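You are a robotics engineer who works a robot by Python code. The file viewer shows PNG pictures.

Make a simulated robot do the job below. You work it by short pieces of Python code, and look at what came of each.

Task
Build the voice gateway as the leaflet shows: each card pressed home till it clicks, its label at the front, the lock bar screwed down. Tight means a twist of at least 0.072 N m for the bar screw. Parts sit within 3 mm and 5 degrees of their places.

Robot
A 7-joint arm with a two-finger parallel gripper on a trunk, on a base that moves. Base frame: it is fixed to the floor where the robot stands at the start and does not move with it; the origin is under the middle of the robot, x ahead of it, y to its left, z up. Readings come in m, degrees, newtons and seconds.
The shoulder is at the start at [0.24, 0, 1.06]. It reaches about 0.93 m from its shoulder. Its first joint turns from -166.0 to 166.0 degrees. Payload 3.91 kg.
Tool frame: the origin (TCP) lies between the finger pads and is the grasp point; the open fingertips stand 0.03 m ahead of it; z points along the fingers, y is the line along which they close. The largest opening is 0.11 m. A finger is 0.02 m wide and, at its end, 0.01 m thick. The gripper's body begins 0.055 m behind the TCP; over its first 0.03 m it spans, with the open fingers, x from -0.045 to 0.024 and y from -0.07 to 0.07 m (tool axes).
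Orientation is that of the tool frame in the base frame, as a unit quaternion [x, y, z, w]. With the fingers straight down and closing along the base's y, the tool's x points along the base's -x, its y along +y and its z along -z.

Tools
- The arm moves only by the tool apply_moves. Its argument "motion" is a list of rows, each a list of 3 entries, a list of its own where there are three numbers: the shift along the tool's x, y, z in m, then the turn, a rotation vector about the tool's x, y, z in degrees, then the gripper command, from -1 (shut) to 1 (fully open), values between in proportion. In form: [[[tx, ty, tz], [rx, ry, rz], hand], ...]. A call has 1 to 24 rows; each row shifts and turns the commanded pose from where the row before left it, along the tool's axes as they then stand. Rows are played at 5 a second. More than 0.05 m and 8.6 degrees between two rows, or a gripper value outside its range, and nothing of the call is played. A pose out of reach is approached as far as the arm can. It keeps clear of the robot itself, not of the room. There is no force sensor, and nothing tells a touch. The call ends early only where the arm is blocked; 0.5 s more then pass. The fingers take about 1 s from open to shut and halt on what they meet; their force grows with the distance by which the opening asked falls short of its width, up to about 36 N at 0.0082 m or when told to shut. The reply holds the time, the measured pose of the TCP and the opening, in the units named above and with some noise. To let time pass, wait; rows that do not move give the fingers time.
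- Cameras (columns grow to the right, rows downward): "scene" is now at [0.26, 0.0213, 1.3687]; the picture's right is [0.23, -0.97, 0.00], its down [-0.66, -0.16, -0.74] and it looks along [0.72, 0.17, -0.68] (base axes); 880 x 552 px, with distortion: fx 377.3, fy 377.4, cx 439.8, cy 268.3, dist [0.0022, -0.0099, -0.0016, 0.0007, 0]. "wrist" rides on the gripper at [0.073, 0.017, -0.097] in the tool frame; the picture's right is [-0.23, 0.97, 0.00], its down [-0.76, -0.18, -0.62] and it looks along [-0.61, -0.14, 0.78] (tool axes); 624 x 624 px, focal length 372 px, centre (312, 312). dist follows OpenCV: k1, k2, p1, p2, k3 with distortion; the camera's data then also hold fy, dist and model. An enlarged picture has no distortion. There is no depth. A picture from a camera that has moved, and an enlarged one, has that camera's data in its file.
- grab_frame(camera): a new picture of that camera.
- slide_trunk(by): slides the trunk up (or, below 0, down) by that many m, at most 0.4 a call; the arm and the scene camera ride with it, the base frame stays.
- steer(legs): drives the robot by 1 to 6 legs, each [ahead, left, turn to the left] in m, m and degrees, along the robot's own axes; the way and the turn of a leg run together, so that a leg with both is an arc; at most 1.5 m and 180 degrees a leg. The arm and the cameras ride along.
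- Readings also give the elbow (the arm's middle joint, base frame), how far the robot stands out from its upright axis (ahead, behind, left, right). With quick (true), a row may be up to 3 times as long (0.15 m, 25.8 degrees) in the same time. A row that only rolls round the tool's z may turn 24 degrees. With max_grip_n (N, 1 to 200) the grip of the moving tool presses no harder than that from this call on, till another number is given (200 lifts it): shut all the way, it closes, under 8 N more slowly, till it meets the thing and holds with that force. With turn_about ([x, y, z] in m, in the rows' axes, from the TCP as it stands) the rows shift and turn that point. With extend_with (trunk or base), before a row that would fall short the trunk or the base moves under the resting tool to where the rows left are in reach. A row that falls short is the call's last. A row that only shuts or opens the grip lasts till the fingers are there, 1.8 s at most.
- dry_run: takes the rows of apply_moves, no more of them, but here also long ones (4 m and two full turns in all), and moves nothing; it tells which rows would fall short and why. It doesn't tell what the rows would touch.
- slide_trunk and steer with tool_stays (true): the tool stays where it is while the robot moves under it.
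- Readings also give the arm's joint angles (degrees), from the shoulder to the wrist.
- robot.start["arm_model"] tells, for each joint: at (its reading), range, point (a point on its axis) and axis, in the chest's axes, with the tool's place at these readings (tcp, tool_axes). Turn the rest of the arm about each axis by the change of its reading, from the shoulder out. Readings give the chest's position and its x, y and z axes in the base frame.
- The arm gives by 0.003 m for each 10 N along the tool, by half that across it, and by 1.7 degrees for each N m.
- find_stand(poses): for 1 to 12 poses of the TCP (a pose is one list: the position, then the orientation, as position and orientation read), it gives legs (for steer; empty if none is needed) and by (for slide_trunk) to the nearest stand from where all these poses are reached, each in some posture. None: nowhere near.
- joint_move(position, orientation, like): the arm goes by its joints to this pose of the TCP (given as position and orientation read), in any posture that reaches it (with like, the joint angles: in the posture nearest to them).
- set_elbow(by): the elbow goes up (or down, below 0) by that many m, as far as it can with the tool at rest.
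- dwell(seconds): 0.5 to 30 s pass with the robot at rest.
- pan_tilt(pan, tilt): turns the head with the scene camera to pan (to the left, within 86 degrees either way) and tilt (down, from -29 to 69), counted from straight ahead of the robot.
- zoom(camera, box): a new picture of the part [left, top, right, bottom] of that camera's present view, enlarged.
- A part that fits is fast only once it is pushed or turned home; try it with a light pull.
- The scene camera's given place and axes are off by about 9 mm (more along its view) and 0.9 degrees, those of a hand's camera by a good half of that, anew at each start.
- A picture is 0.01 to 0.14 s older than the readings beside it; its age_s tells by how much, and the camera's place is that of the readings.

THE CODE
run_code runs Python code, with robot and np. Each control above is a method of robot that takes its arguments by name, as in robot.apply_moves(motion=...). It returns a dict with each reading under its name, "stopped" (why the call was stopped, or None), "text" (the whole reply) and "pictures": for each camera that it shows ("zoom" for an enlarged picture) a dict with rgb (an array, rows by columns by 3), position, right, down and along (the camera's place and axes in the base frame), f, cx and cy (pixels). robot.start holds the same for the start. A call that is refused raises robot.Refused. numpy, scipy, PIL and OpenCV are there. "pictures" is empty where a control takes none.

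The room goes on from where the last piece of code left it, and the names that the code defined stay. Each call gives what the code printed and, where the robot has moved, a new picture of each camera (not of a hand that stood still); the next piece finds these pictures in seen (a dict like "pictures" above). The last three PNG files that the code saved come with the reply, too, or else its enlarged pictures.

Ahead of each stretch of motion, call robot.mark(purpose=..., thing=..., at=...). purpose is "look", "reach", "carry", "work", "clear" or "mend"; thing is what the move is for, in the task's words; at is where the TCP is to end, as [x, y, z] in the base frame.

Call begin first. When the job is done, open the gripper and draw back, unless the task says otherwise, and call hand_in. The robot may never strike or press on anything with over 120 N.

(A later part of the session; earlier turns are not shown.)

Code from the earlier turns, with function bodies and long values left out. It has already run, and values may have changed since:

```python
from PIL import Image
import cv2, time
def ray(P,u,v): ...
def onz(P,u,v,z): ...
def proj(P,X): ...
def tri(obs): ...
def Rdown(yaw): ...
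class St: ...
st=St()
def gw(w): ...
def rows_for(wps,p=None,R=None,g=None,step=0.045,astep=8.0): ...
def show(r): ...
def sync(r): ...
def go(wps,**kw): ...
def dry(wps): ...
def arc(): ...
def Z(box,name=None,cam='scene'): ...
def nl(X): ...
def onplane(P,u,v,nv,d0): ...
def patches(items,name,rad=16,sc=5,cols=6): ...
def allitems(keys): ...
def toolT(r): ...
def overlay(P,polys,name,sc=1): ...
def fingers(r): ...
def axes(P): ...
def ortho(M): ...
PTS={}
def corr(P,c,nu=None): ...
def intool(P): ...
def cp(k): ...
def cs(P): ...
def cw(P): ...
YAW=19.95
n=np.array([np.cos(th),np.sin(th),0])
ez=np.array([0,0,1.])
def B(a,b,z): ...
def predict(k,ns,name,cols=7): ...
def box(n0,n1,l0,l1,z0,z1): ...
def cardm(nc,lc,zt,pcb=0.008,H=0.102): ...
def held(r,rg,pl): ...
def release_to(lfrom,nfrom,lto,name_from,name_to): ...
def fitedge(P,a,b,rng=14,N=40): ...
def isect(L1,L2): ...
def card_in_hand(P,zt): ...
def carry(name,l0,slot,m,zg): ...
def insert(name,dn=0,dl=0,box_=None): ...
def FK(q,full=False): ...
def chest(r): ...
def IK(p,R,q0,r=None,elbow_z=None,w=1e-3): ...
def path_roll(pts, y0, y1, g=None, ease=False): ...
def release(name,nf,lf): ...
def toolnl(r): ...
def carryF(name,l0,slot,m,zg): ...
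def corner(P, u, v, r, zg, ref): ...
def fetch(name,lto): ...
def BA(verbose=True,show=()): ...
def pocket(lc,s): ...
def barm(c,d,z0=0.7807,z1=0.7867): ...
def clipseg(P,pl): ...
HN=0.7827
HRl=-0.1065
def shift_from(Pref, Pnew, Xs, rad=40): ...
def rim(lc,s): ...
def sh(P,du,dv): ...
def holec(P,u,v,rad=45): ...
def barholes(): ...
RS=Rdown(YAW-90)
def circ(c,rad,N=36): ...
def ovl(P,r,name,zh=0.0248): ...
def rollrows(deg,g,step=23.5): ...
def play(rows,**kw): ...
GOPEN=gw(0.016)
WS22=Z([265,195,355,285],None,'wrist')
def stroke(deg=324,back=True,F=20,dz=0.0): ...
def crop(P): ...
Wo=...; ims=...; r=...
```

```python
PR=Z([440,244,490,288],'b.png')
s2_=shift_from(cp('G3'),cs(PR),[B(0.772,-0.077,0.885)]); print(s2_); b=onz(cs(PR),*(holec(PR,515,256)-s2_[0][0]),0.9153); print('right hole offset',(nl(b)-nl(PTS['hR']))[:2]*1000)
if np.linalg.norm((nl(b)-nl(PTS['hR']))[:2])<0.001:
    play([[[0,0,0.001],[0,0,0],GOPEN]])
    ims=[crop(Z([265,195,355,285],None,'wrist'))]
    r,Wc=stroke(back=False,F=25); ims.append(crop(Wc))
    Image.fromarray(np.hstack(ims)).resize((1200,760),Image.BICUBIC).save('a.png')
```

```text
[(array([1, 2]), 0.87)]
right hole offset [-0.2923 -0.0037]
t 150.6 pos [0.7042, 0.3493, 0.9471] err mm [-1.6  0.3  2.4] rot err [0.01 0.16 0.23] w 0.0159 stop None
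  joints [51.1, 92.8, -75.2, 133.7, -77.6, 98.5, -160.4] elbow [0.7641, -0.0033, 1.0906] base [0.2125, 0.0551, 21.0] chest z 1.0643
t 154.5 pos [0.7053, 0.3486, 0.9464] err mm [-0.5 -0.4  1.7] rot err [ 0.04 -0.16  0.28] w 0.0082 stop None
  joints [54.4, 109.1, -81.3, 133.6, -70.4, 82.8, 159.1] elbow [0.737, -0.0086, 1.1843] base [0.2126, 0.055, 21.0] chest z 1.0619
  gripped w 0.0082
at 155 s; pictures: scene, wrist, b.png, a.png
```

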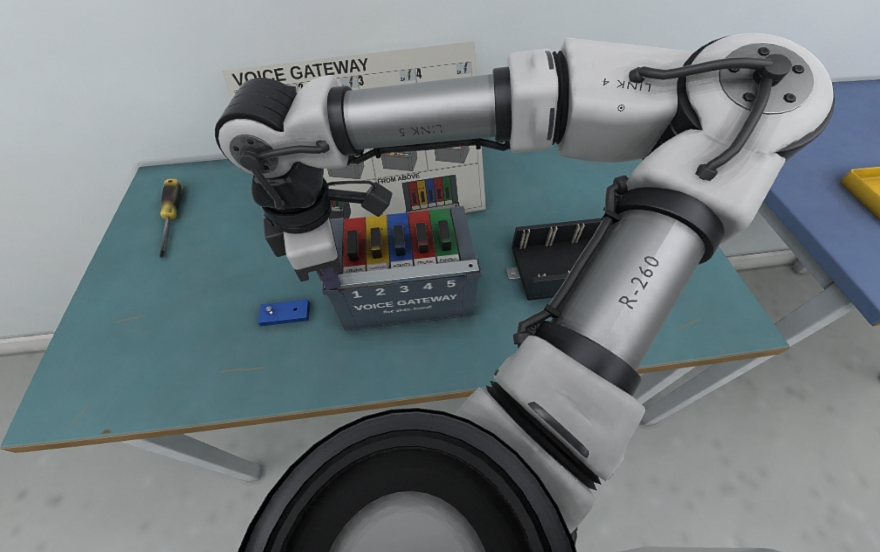

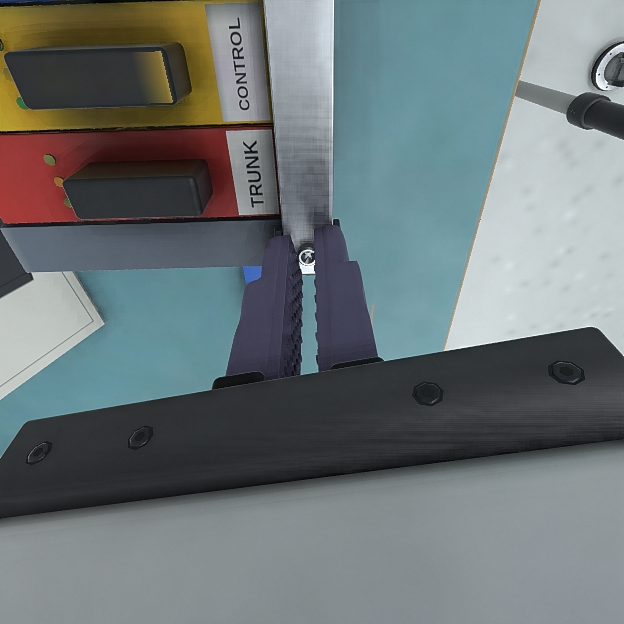

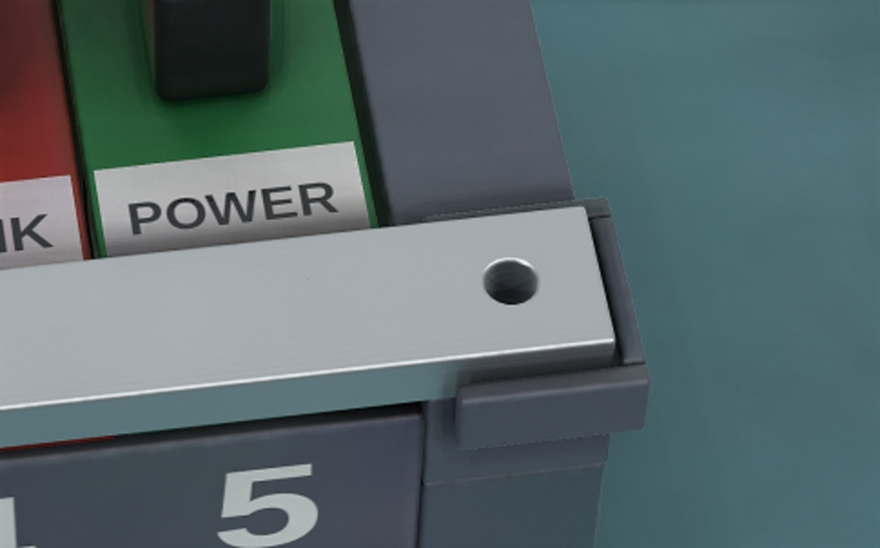

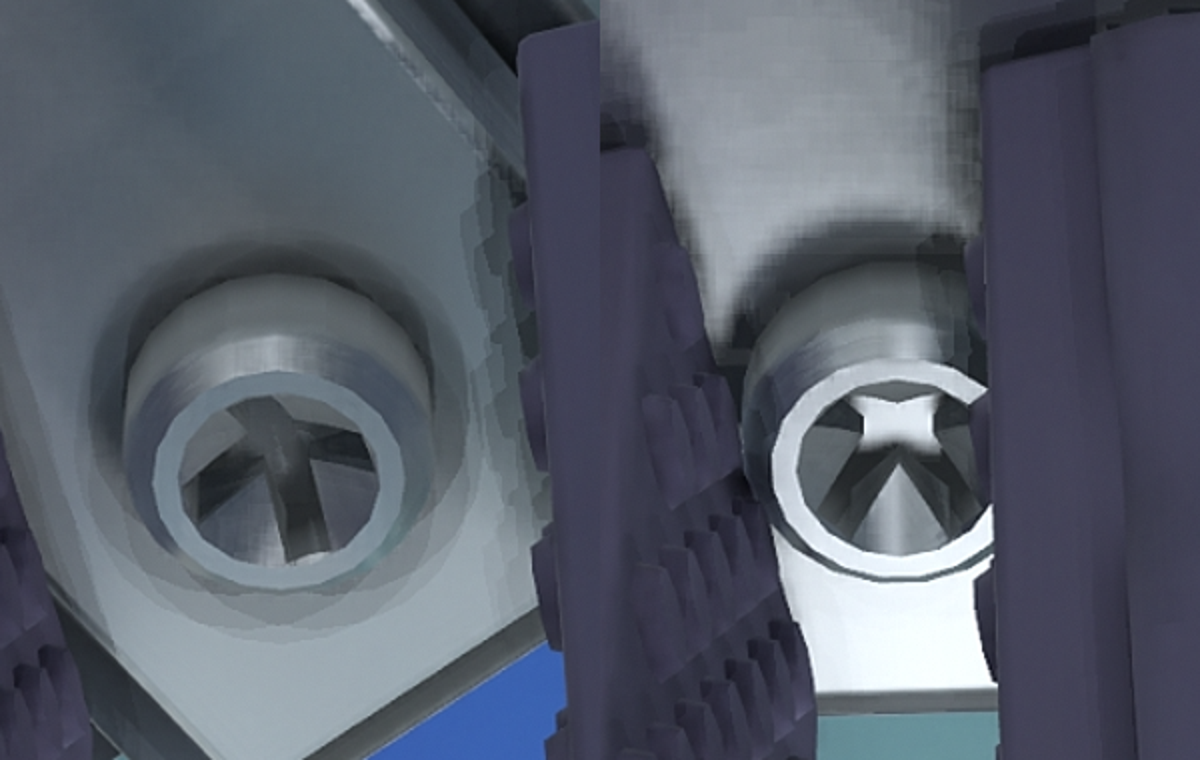

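```python
def rel_yaw(Pa,Pb,z,mask_fn=None):
    # rotation of the hand between two wrist pictures, from the plate plane seen in the tool frame
    def ortho_img(P):
        Q=cw(intool(P)); s=0.0002; xs=np.arange(-0.02,0.08,s); ys=np.arange(-0.085,0.085,s)
        c=[(xs[0],ys[0]),(xs[-1],ys[0]),(xs[-1],ys[-1]),(xs[0],ys[-1])]
        src=np.array([proj(Q,[a,b,z]) for a,b in c],np.float32); dst=np.array([(0,0),(len(xs)-1,0),(len(xs)-1,len(ys)-1),(0,len(ys)-1)],np.float32)
        H=cv2.getPerspectiveTransform(dst,src); im=cv2.warpPerspective(P['rgb'],H,(len(xs),len(ys)),flags=cv2.INTER_CUBIC|cv2.WARP_INVERSE_MAP)
        m=cv2.warpPerspective(mask_fn,H,(len(xs),len(ys)),flags=cv2.INTER_NEAREST|cv2.WARP_INVERSE_MAP); return cv2.cvtColor(im,cv2.COLOR_RGB2GRAY).astype(np.float32),m
    A,m=ortho_img(Pa); Bq,_=ortho_img(Pb); M=np.eye(2,3,dtype=np.float32)
    cc,M=cv2.findTransformECC(A,Bq,M,cv2.MOTION_AFFINE,(3,200,1e-7),m,3)
    return round(float(np.degrees(np.arctan2(M[1,0]-M[0,1],M[0,0]+M[1,1]))),3),round(cc,3)
mk=np.zeros((624,624),np.uint8); mk[10:205,10:335]=255; mk[10:260,10:230]=255
grab=lambda: robot.grab_frame(camera='wrist')['pictures']['wrist']
A0=grab(); C0=Z([265,195,355,285],None,'wrist')
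r=play([[[0,0,0],[0,0,0],-1],[[0,0,0],[0,0,4],-1],[[0,0,0],[0,0,4],-1]],max_grip_n=200); print(toolnl(r))
A1=grab(); C1_=Z([265,195,355,285],None,'wrist')
r=play([[[0,0,0],[0,0,0],GOPEN],[[0,0,0],[0,0,0],GOPEN]]); print(toolnl(r))
A2=grab(); C2_=Z([265,195,355,285],None,'wrist')
print('spring-back (scene turn in tool frame)',rel_yaw(A1,A2,0.039,mk))
Image.fromarray(np.hstack([crop(C0),crop(C1_),crop(C2_)])).resize((1800,760),Image.BICUBIC).save('a.png')
```

```text
t 155.4 pos [0.7052, 0.3486, 0.9464] err mm [-0.6 -0.4  1.7] rot err [-0.03 -0.25  0.35] w 0.0076 stop None
  joints [54.6, 110.5, -81.9, 133.5, -69.8, 81.7, 166.5] elbow [0.7375, -0.0054, 1.19] base [0.2126, 0.0551, 21.0] chest z 1.062
(array([0.7818, 0.0871, 0.9464]), array([-0.12, -0.23,  0.35]))
t 156.4 pos [0.7052, 0.3486, 0.9464] err mm [-0.6 -0.4  1.7] rot err [-0.06 -0.1  -0.31] w 0.0156 stop None
  joints [54.6, 110.6, -81.9, 133.5, -69.7, 81.6, 167.0] elbow [0.7322, -0.0119, 1.1916] base [0.2126, 0.0551, 21.0] chest z 1.062
(array([0.7818, 0.0871, 0.9464]), array([-0.09, -0.07, -0.31]))
spring-back (scene turn in tool frame) (-0.834, 0.994)
at 156 s; pictures: scene, wrist, a.png
```

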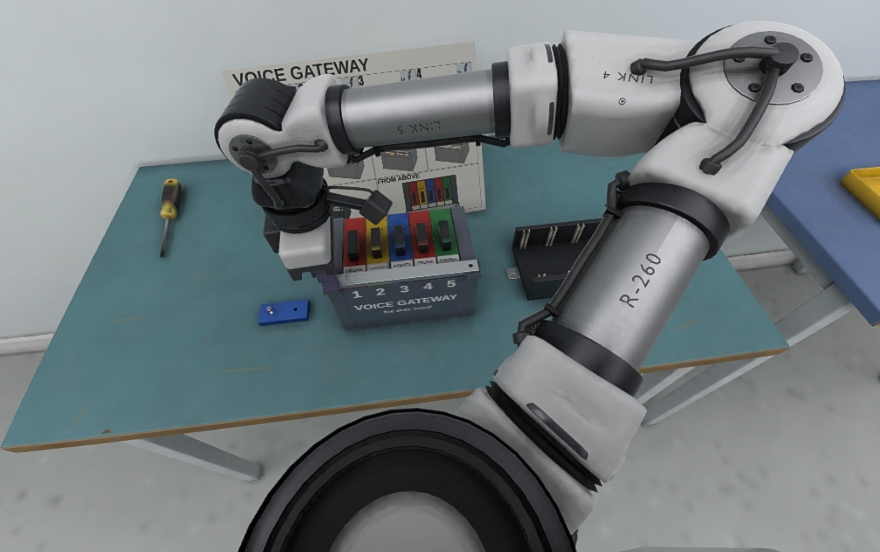

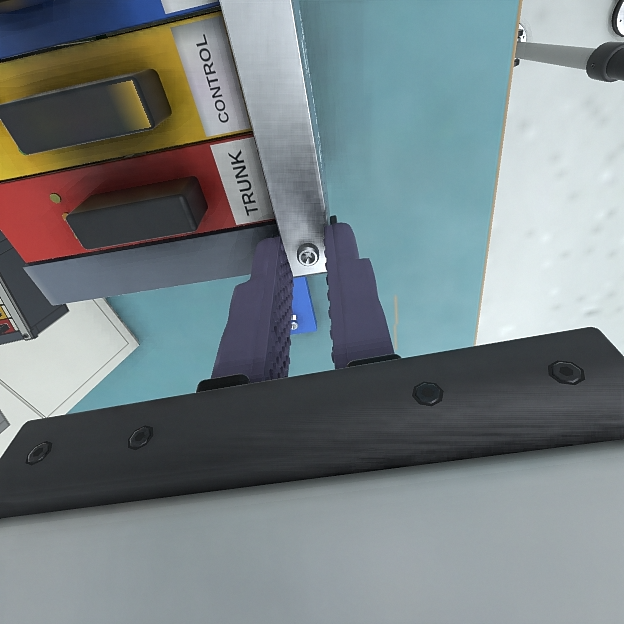

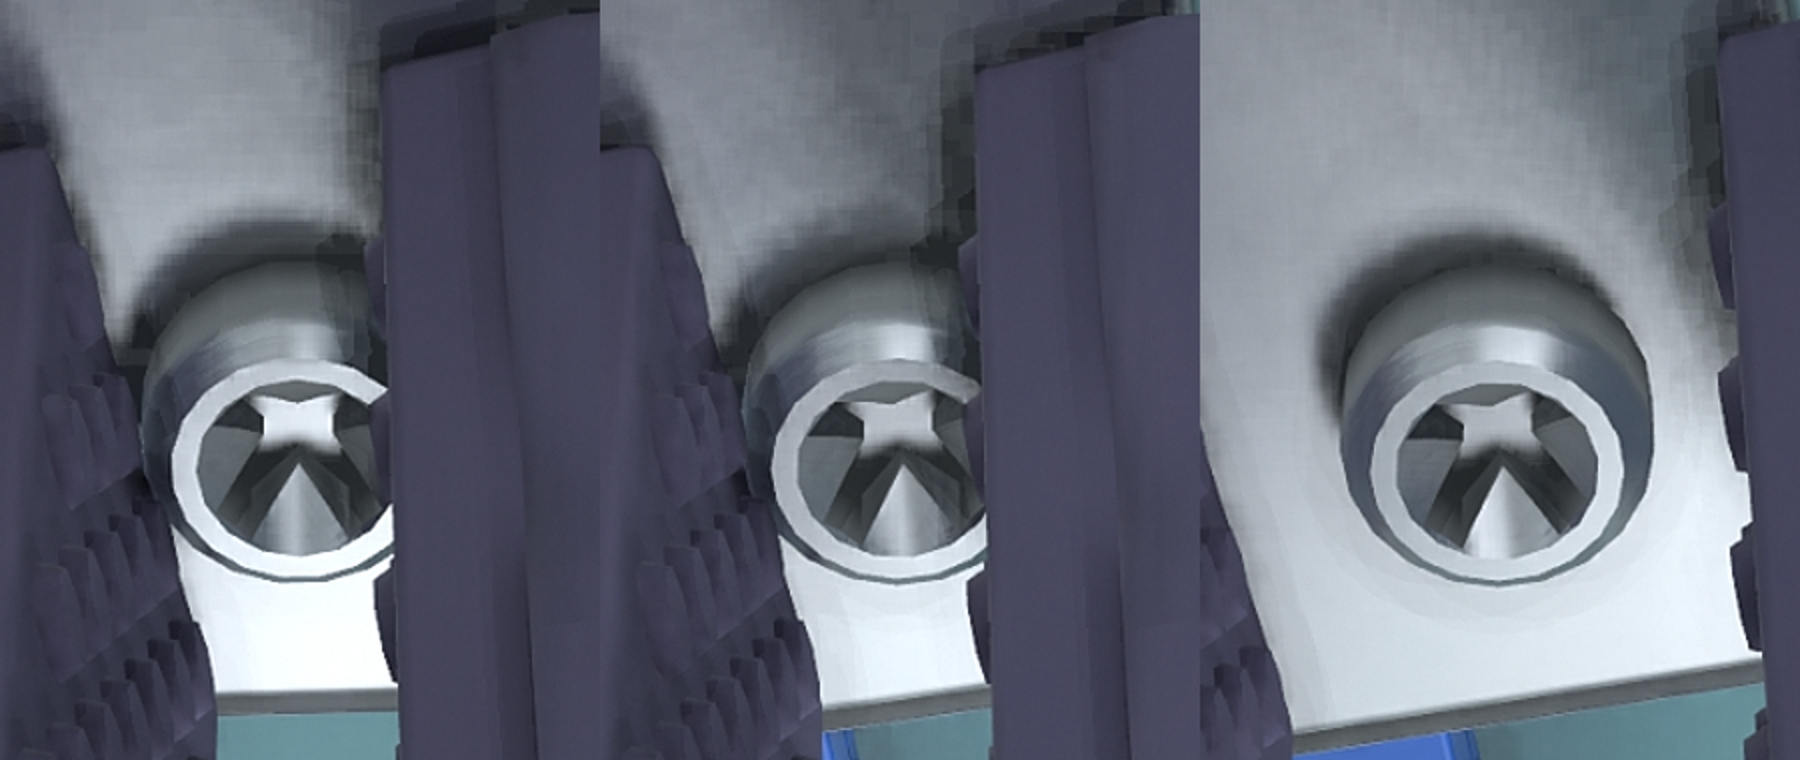

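```python
def yaw_of(R):
    h=-R.apply([1,0,0]); return np.degrees(np.arctan2(h[1],h[0]))
y=yaw_of(st.R); y=y-360 if y>YAW-90 else y; print(y-YAW)
robot.mark(purpose='clear',thing='first bar screw',at=list(map(float,st.p+0.02*ez)))
p0=st.p.copy(); sL_=nl(PTS['sL'])
wp=[dict(p=p0+0.014*ez,step=0.014)]
r=go(wp)
robot.mark(purpose='reach',thing='second bar screw',at=list(map(float,B(sL_[0],sL_[1],0.828))))
wp=path_roll([st.p,B(0.786,0.105,0.975),B(0.80,0.17,0.975),B(0.815,0.21,0.94),B(sL_[0],sL_[1],0.87)],y,YAW-90,g=gw(0.022))+[dict(p=B(sL_[0],sL_[1],0.843),step=0.01)]
r=go(wp); R23=r
WS23=Z([230,130,400,300],'a.png','wrist'); PL=Z([314,258,364,302],'b.png')
```

```text
-266.6361526143697
t 157.0 pos [0.7034, 0.3481, 0.9604] err mm [-2.4 -0.9  1.7] rot err [ 0.03 -0.16 -0.31] w 0.0156 stop None
  joints [55.0, 111.4, -79.7, 133.1, -67.7, 82.6, 166.6] elbow [0.7331, -0.0126, 1.1973] base [0.2125, 0.0551, 21.0] chest z 1.062
t 162.9 pos [0.6964, 0.4872, 0.8464] err mm [ 0.3 -0.4  3.4] rot err [ 0.03 -0.16 -0.16] w 0.0218 stop None
  joints [27.8, 88.9, -90.7, 118.7, -91.4, 89.9, 2.2] elbow [0.7972, 0.1396, 1.0535] base [0.2126, 0.0551, 21.0] chest z 1.0573
at 163 s; pictures: scene, wrist, a.png, b.png
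```

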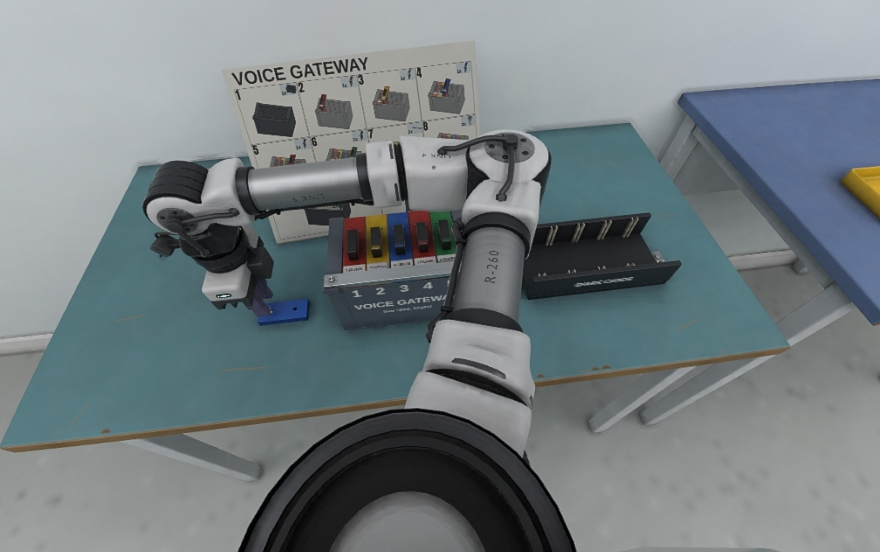

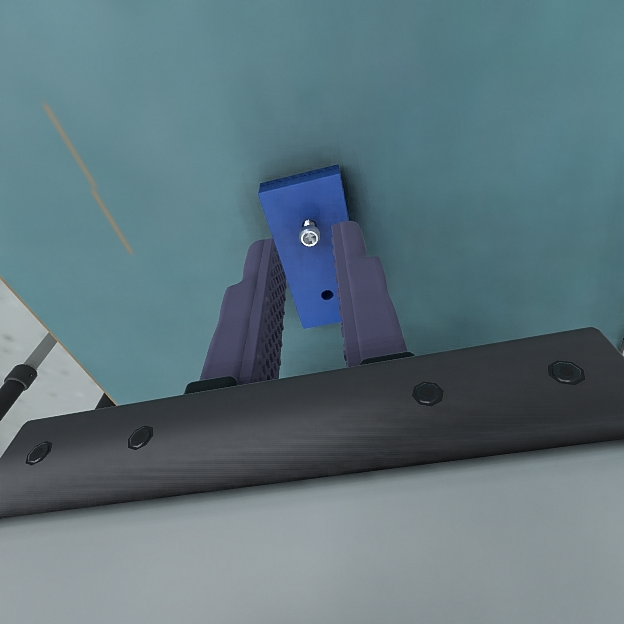

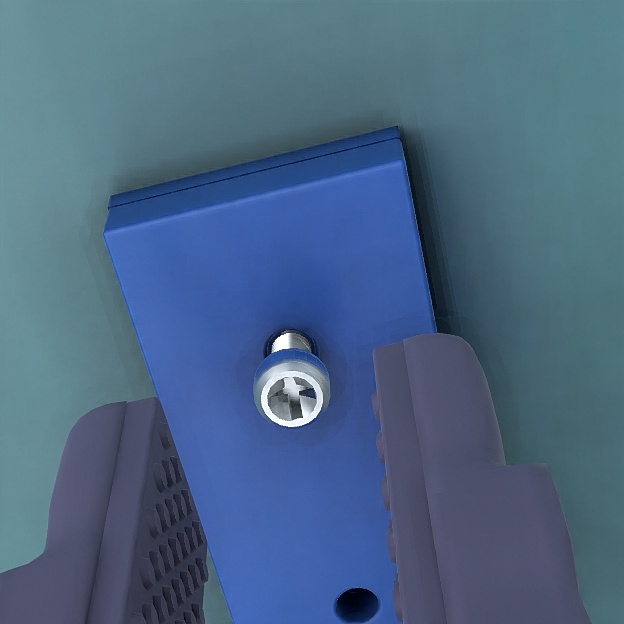

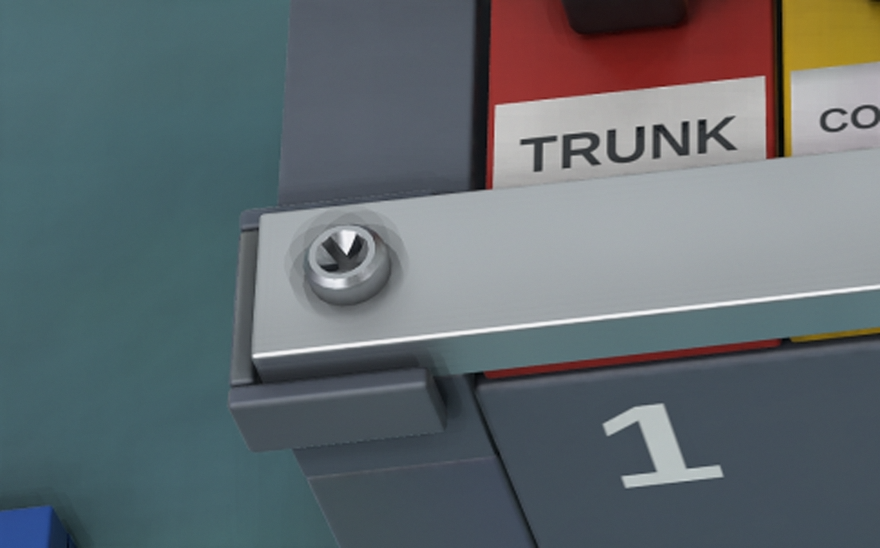

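```python
p=st.p+0.0006*n-0.0172*ez
r=go([dict(p=p,step=0.005),dict(g=-1)],max_grip_n=20); R24=r
WS24=Z([250,170,370,290],'a.png','wrist'); print(r['position'][2]-0.8033)
q,e=IK(B(HN,HRl,0.955),RS,np.array([80,95,-75,135,-75,97,-35.]),elbow_z=1.11,w=1e-4); print(q,e)
```

```text
t 165.4 pos [0.6955, 0.4879, 0.8264] err mm [-1.2  0.1  0.6] rot err [ 0.03 -0.16 -0.16] w 0.0082 stop None
  joints [27.8, 87.8, -92.8, 118.5, -93.4, 88.6, 2.1] elbow [0.7987, 0.1392, 1.0432] base [0.2126, 0.0551, 21.0] chest z 1.0573
0.02310000000000001
[ 85.1358  96.9073 -74.4622 132.9587 -74.2838  96.4634 -39.1017] 1.5585013002361592e-07
at 165 s; pictures: scene, wrist, a.png
```

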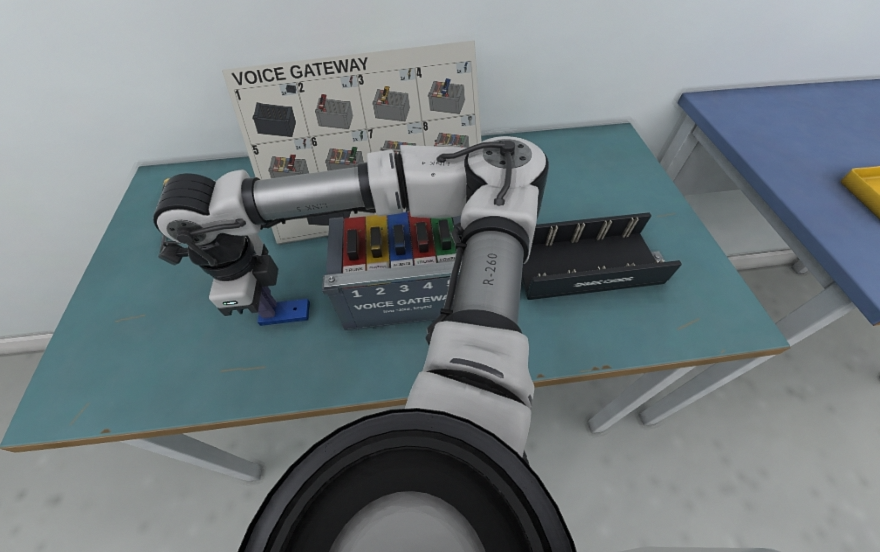

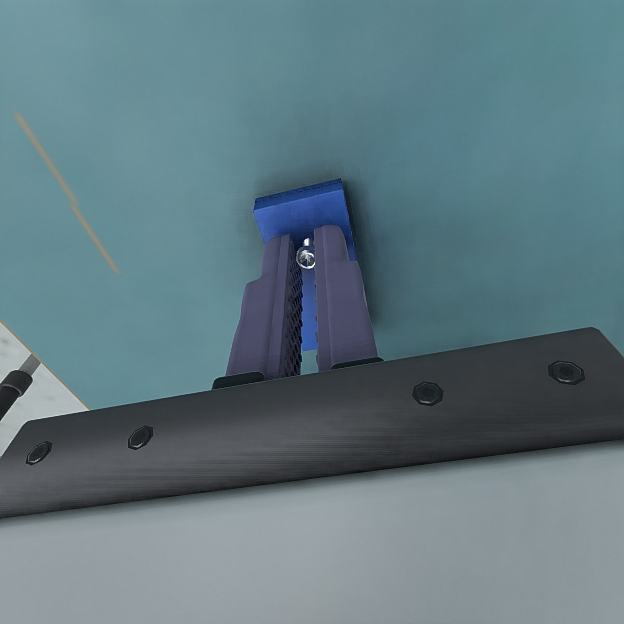

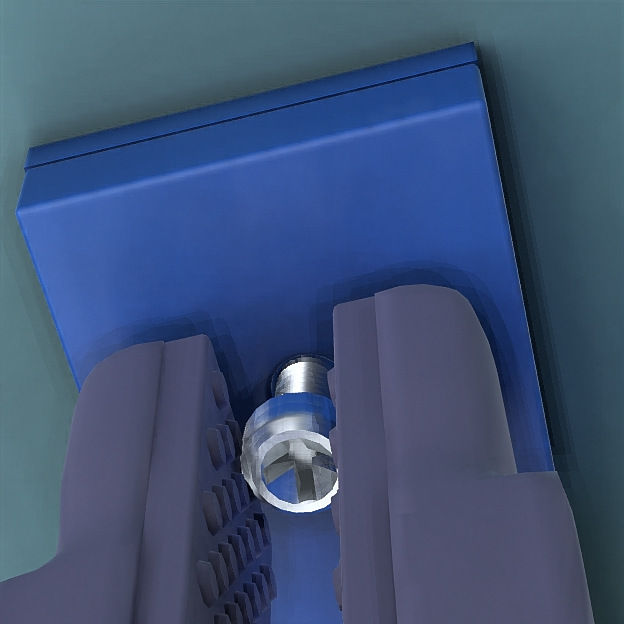

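```python
Y1=YAW-90+(q[6]+160); p0=st.p.copy()
wp=[dict(p=p0+0.016*ez,step=0.008)]+path_roll([p0+0.016*ez,p0+0.07*ez,B(0.81,0.19,0.96),B(0.79,0.13,0.988),B(HN,-0.07,0.988),B(HN,HRl+0.006,0.982),B(HN,HRl,0.974)],YAW-90,Y1)+[dict(p=B(HN,HRl,0.9625),step=0.005)]
d=dry(wp)
if 'every row' in d['text']:
    robot.mark(purpose='carry',thing='second bar screw',at=list(map(float,B(HN,HRl,0.948))))
    r=go(wp); R25=r; print(toolnl(r))
    WS25=Z([265,195,355,285],None,'wrist'); PR=Z([435,235,495,289],'b.png')
    Q=cw(intool(WS25)); zb_=r['position'][2]-0.9153
    overlay(Q,[circ([0,0,0.0248],0.0036),circ([0,0,0.0288],0.0046),circ([0,0,0.043],0.0025),circ([0,0,zb_],0.0032)],'a.png',2)
    Image.open('a.png').crop((300,300,900,1150)).save('a.png')
```

```text
every row is in reach
t 170.1 pos [0.7719, 0.1662, 0.9636] err mm [-0.2 -0.7  1.1] rot err [-0.1  -0.05  0.08] w 0.0082 stop None
  joints [84.4, 95.1, -73.0, 132.8, -74.7, 98.9, -159.4] elbow [0.6277, -0.1577, 1.1067] base [0.2126, 0.0551, 21.0] chest z 1.0616
(array([ 0.7823, -0.1071,  0.9636]), array([-0.11, -0.01,  0.08]))
at 170 s; pictures: scene, wrist, b.png, a.png
```

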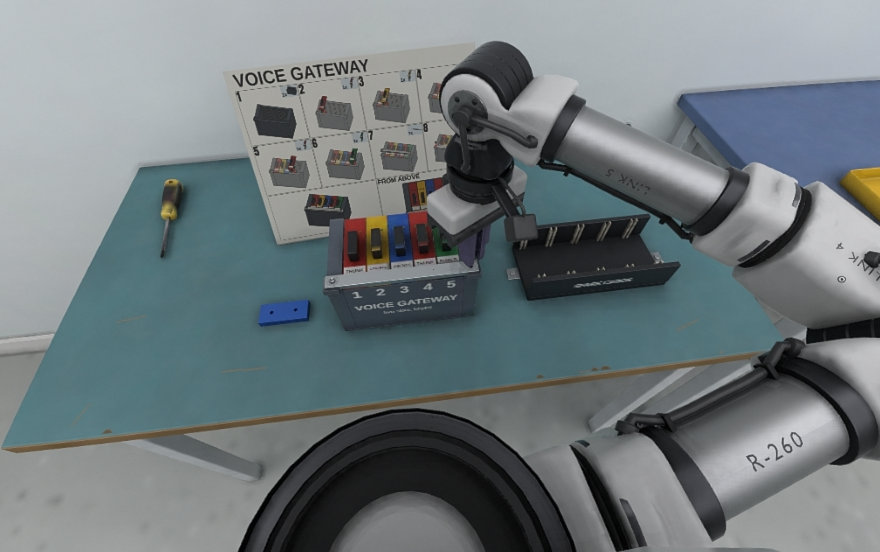

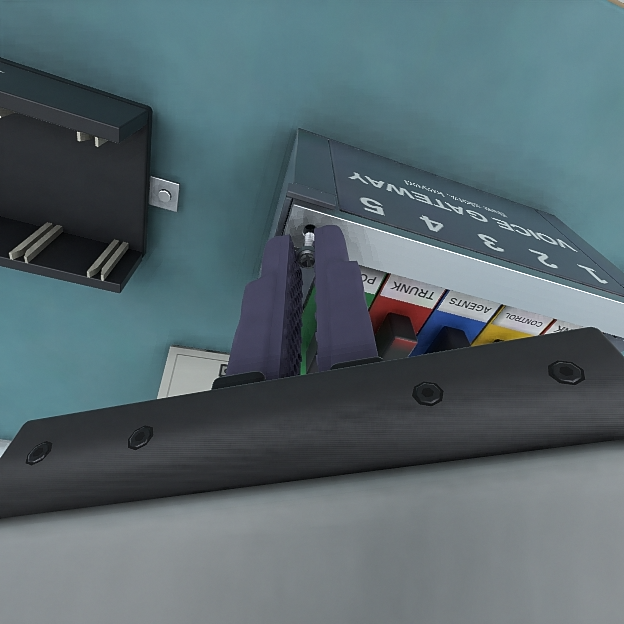

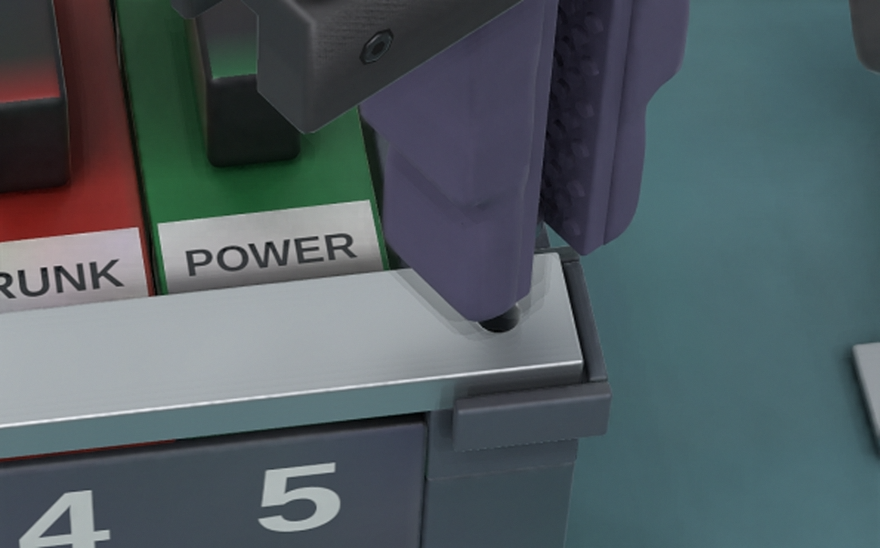

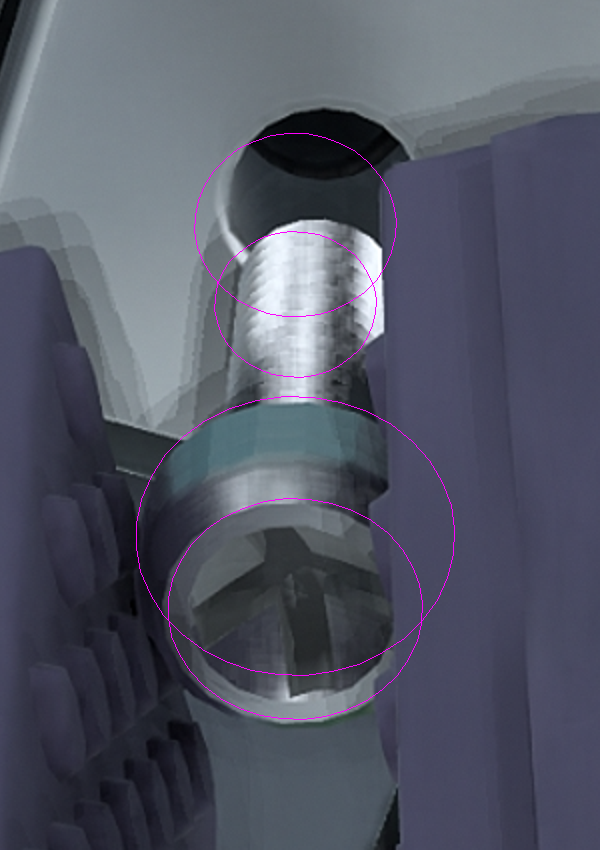

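```python
p0=st.p.copy(); a=st.R.apply([0.0004,0.0002,0]); b=st.R.apply([0.0006,0.0005,0])
r=go([dict(p=p0+a-0.003*ez),dict(p=p0+a-0.008*ez,step=0.0025)]); print(toolnl(r))
W_=Z([265,195,355,285],None,'wrist'); ovl(W_,r,'a.png')
```

```text
t 171.0 pos [0.7711, 0.1649, 0.9576] err mm [-0.6 -1.9  3.1] rot err [-0.21 -0.1  -0.03] w 0.0082 stop None
  joints [84.8, 94.5, -73.9, 133.4, -75.7, 98.4, -159.4] elbow [0.6248, -0.1603, 1.0995] base [0.2126, 0.0551, 21.0] chest z 1.0616
(array([ 0.7811, -0.1081,  0.9576]), array([-0.23, -0.02, -0.03]))
at 171 s; pictures: scene, wrist, a.png
```

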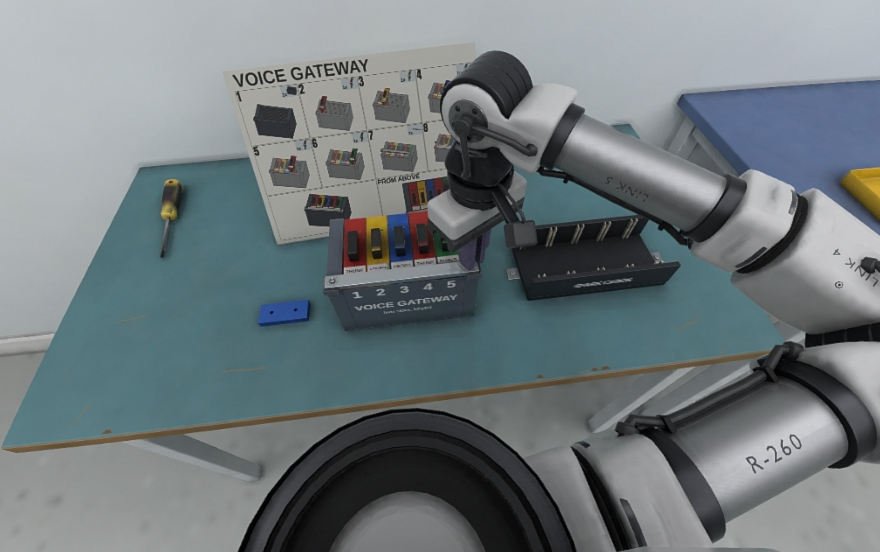

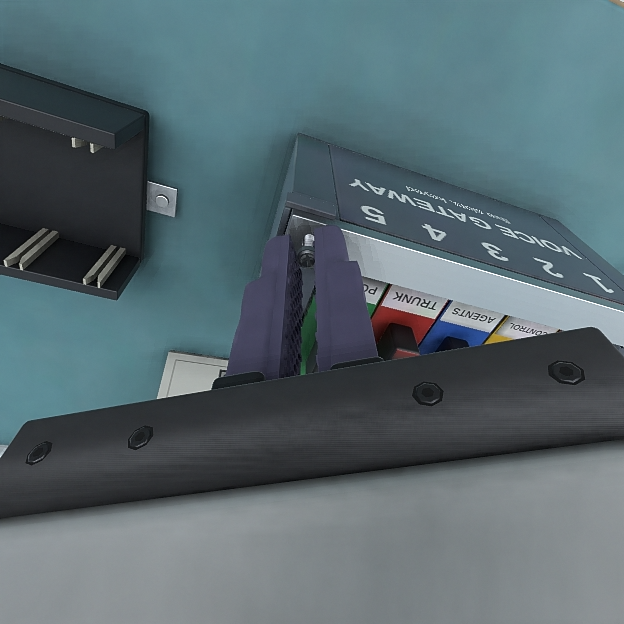

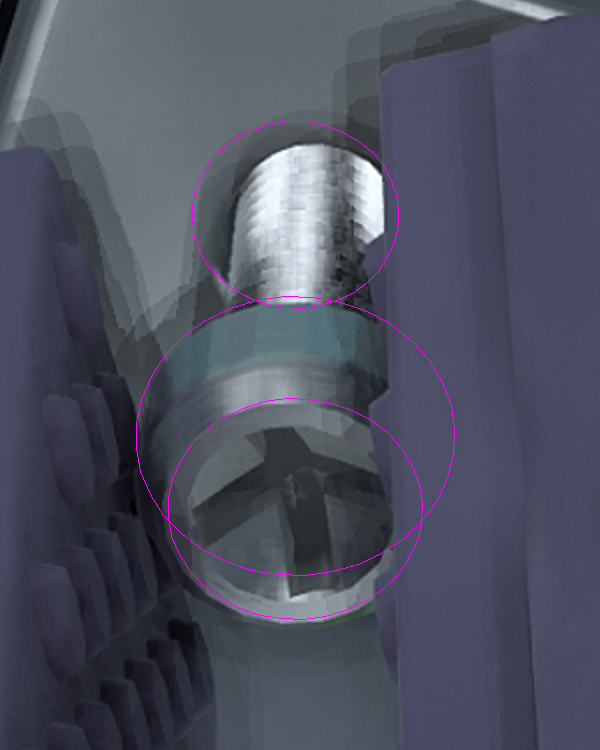

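```python
p0=st.p.copy(); a=st.R.apply([-0.0003,0.0004,0])
r=go([dict(p=p0+a-0.007*ez,step=0.002)]); print(toolnl(r),nl(st.p))
W_=Z([265,195,355,285],None,'wrist'); ovl(W_,r,'a.png')
```

```text
t 172.1 pos [0.772, 0.1662, 0.9513] err mm [ 0.5 -1.   3.8] rot err [-0.05 -0.15  0.08] w 0.0082 stop None
  joints [84.7, 94.2, -74.8, 133.7, -76.5, 98.1, -159.2] elbow [0.6272, -0.16, 1.1011] base [0.2126, 0.0551, 21.0] chest z 1.0617
(array([ 0.7824, -0.1072,  0.9513]), array([-0.1 , -0.12,  0.08])) [ 0.7823 -0.106   0.9475]
at 172 s; pictures: scene, wrist, a.png
```

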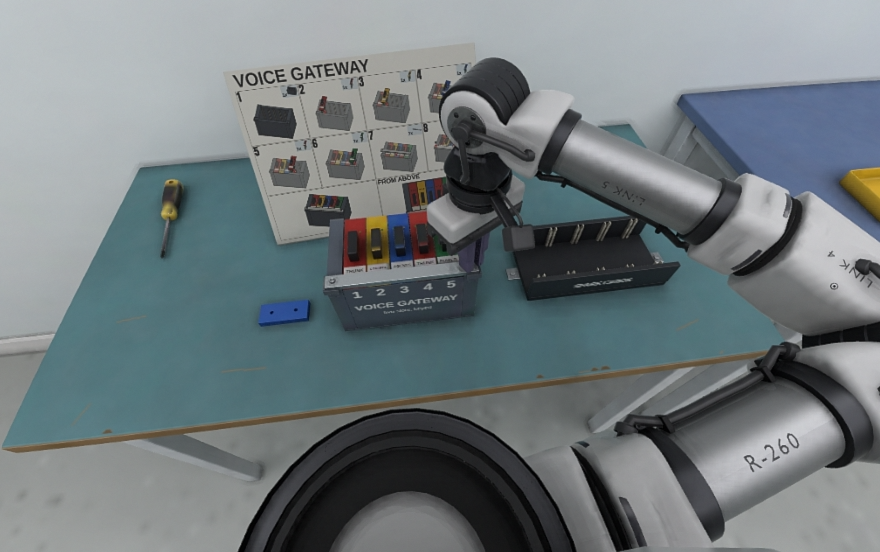

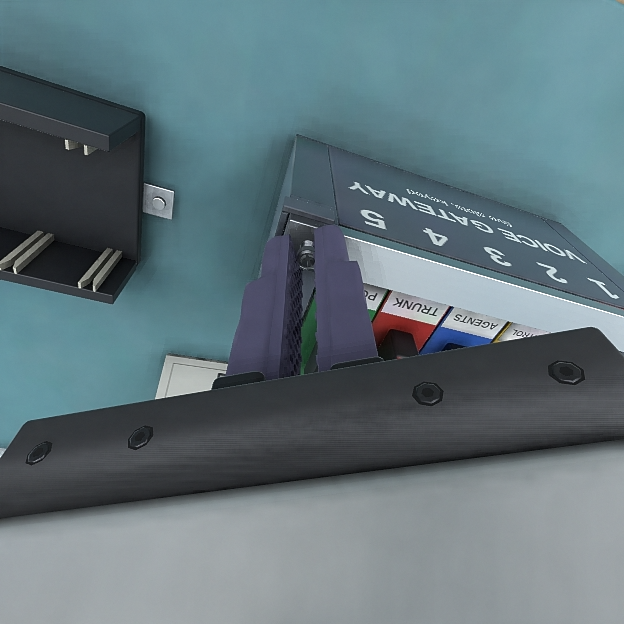

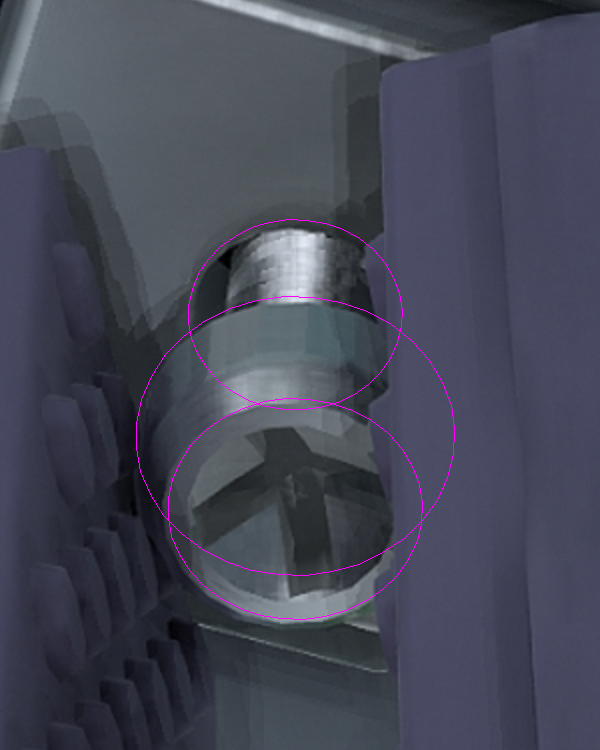

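```python
p0=st.p.copy(); a=st.R.apply([-0.0001,-0.0005,0])
r=go([dict(p=p0+a-0.0005*ez),dict(p=p0+a-0.002*ez,n=2)]); print(toolnl(r),nl(st.p))
W_=Z([265,195,355,285],None,'wrist'); ovl(W_,r,'a.png')
```

```text
t 172.9 pos [0.772, 0.166, 0.9512] err mm [ 0.  -1.   5.7] rot err [-0.01 -0.26  0.08] w 0.0082 stop None
  joints [84.8, 94.1, -74.8, 133.7, -76.6, 98.0, -159.3] elbow [0.6263, -0.1613, 1.0984] base [0.2126, 0.0551, 21.0] chest z 1.0617
(array([ 0.7823, -0.1074,  0.9512]), array([-0.09, -0.24,  0.08])) [ 0.7826 -0.1064  0.9455]
at 173 s; pictures: scene, wrist, a.png
```

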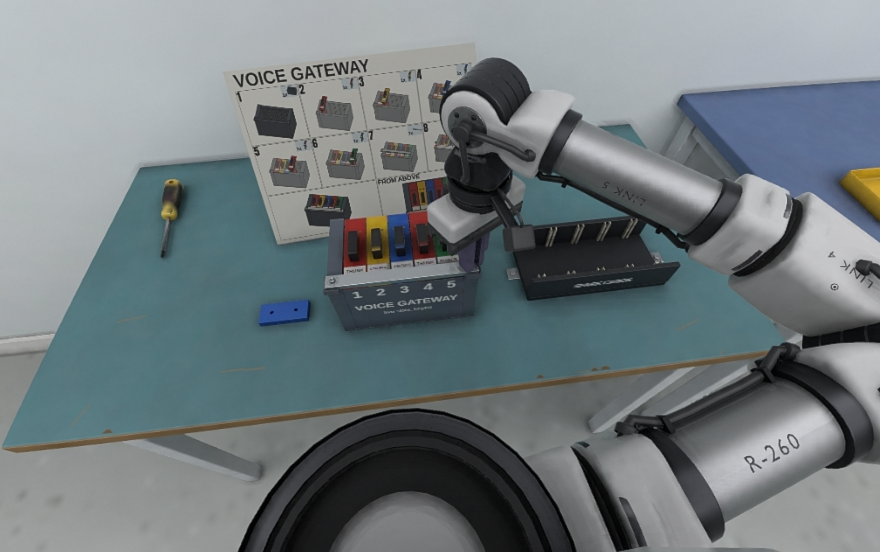

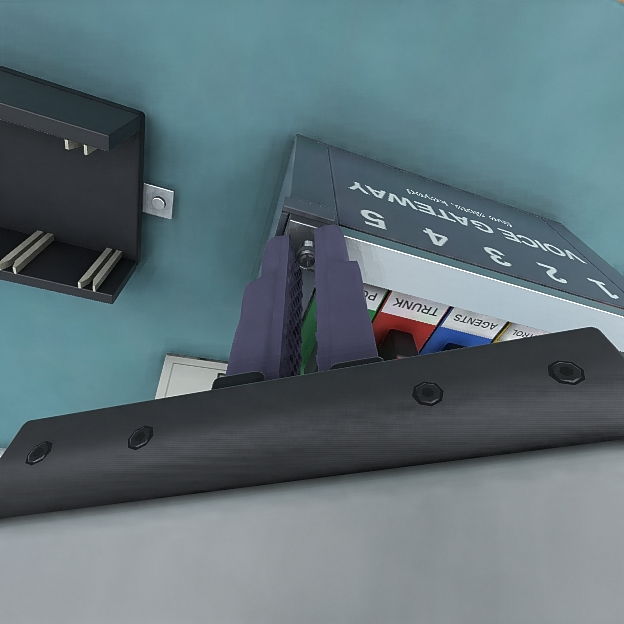

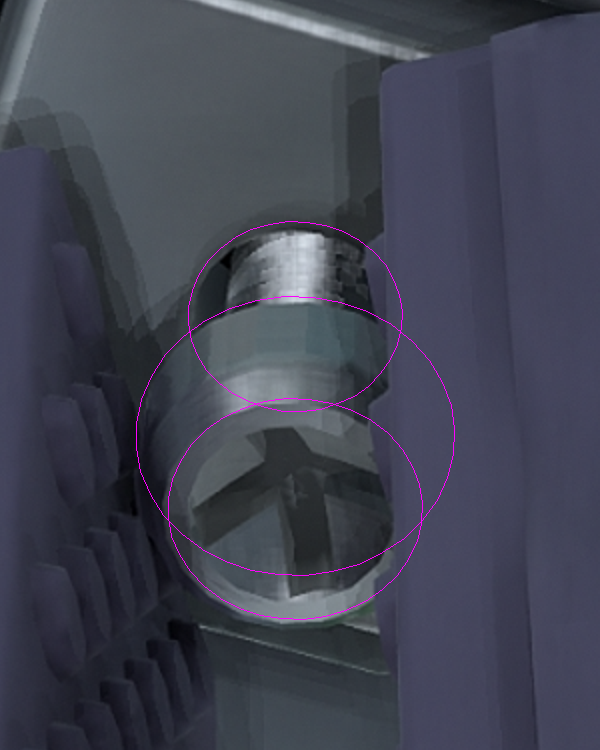

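```python
robot.mark(purpose='work',thing='second bar screw',at=list(map(float,B(HN,HRl,0.946))))
r=play([[[0,0,-0.0018],[0,0,0],-1]]+rollrows(160,-1,step=16)); print(toolnl(r),nl(st.p))
W_=Z([265,195,355,285],None,'wrist'); ovl(W_,r,'a.png')
```

```text
t 175.6 pos [0.7717, 0.1664, 0.9467] err mm [-0.3 -0.6 -0.6] rot err [-0.21 -0.29 -0.23] w 0.0082 stop None
  joints [87.5, 107.1, -80.5, 133.9, -71.6, 84.9, -2.4] elbow [0.6056, -0.1492, 1.1731] base [0.2126, 0.0551, 21.0] chest z 1.0616
(array([ 0.7822, -0.1069,  0.9467]), array([-0.3 , -0.2 , -0.23])) [ 0.7826 -0.1064  0.9473]
at 176 s; pictures: scene, wrist, a.png
```

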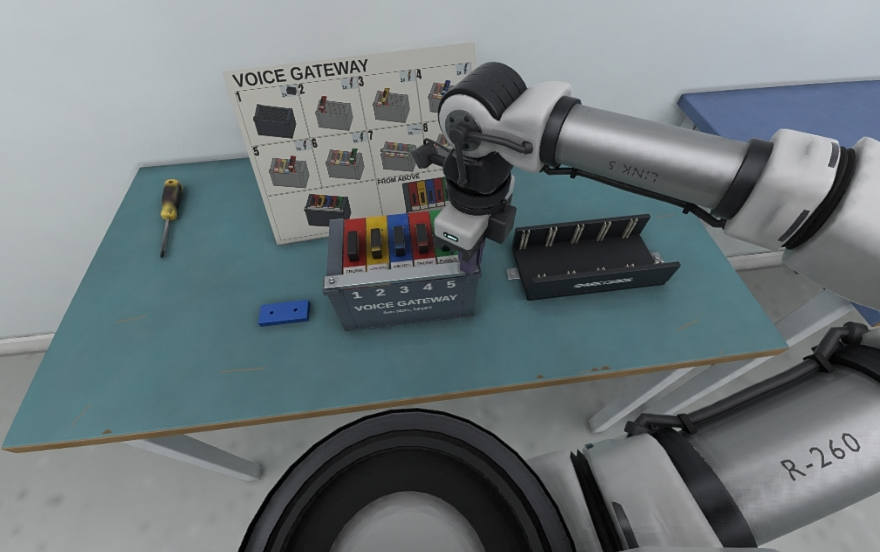

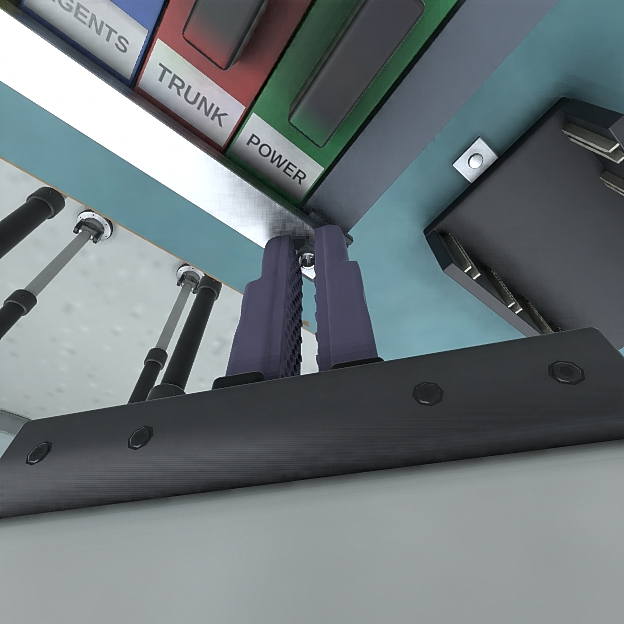

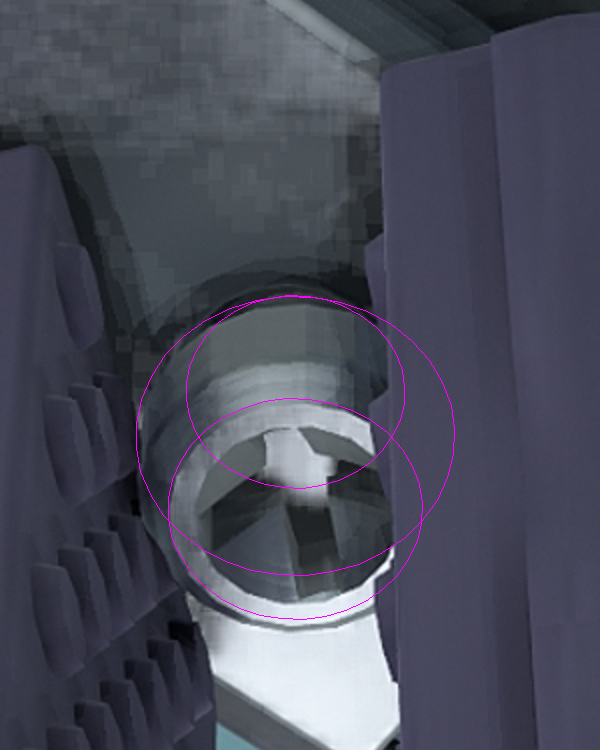

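```python
r=play([[[0,0,0.0013],[0,0,0],-1]]+rollrows(162,-1))
r=play([[[0,0,-0.0008],[0,0,0],GOPEN],[[0,0,0],[0,0,0],GOPEN]]+rollrows(-324,GOPEN)); print(nl(st.p))
def crop(P): return P['rgb'][200:620,130:470]
ims=[crop(Z([265,195,355,285],None,'wrist'))]
for k in range(2):
    r,Wc=stroke(); Wo=Z([265,195,355,285],None,'wrist'); ims+=[crop(Wc),crop(Wo)]
Image.fromarray(np.hstack(ims)).save('a.png'); ovl(Wo,r,'b.png')
```

```text
t 177.6 pos [0.7717, 0.1659, 0.9463] err mm [-0.3 -1.1  0.3] rot err [ 0.16 -0.33 -0.39] w 0.0082 stop None
  joints [88.4, 110.6, -81.6, 133.9, -69.6, 81.4, 158.1] elbow [0.5959, -0.1491, 1.1946] base [0.2126, 0.0551, 21.0] chest z 1.0608
t 181.5 pos [0.7709, 0.167, 0.9478] err mm [-1.1 -0.   1. ] rot err [0.1  0.05 0.38] w 0.0161 stop None
  joints [84.6, 92.7, -75.0, 133.8, -77.4, 98.8, -161.5] elbow [0.6253, -0.1593, 1.0913] base [0.2126, 0.0551, 21.0] chest z 1.0636
[ 0.7826 -0.1064  0.9468]
t 185.8 pos [0.7717, 0.1669, 0.9483] err mm [-0.3 -0.1  1.5] rot err [-0.33 -0.16 -0.14] w 0.0079 stop None
  joints [88.0, 109.7, -81.0, 133.6, -69.9, 82.9, 158.5] elbow [0.6003, -0.1505, 1.1852] base [0.2125, 0.0551, 21.0] chest z 1.0597
  gripped w 0.0079
t 190.0 pos [0.7712, 0.1679, 0.9482] err mm [-0.8  0.9  1.4] rot err [-0.   -0.26  0.13] w 0.0159 stop None
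  joints [84.4, 92.4, -74.8, 133.8, -77.7, 99.2, -161.0] elbow [0.628, -0.1609, 1.0895] base [0.2126, 0.0551, 21.0] chest z 1.0653
t 194.5 pos [0.7718, 0.1669, 0.9483] err mm [-0.2 -0.1  1.5] rot err [-0.08  0.08  0.02] w 0.0081 stop None
  joints [88.4, 112.3, -82.5, 133.7, -68.7, 79.9, 157.0] elbow [0.5976, -0.1441, 1.2026] base [0.2126, 0.0551, 21.0] chest z 1.063
  gripped w 0.0081
t 199.1 pos [0.7707, 0.1664, 0.9487] err mm [-1.3 -0.6  1.9] rot err [ 0.15 -0.05  0.03] w 0.016 stop None
  joints [84.8, 94.3, -75.1, 133.7, -76.5, 97.6, -161.3] elbow [0.625, -0.1607, 1.1008] base [0.2126, 0.0551, 21.0] chest z 1.0613
at 199 s; pictures: scene, wrist, a.png, b.png
```

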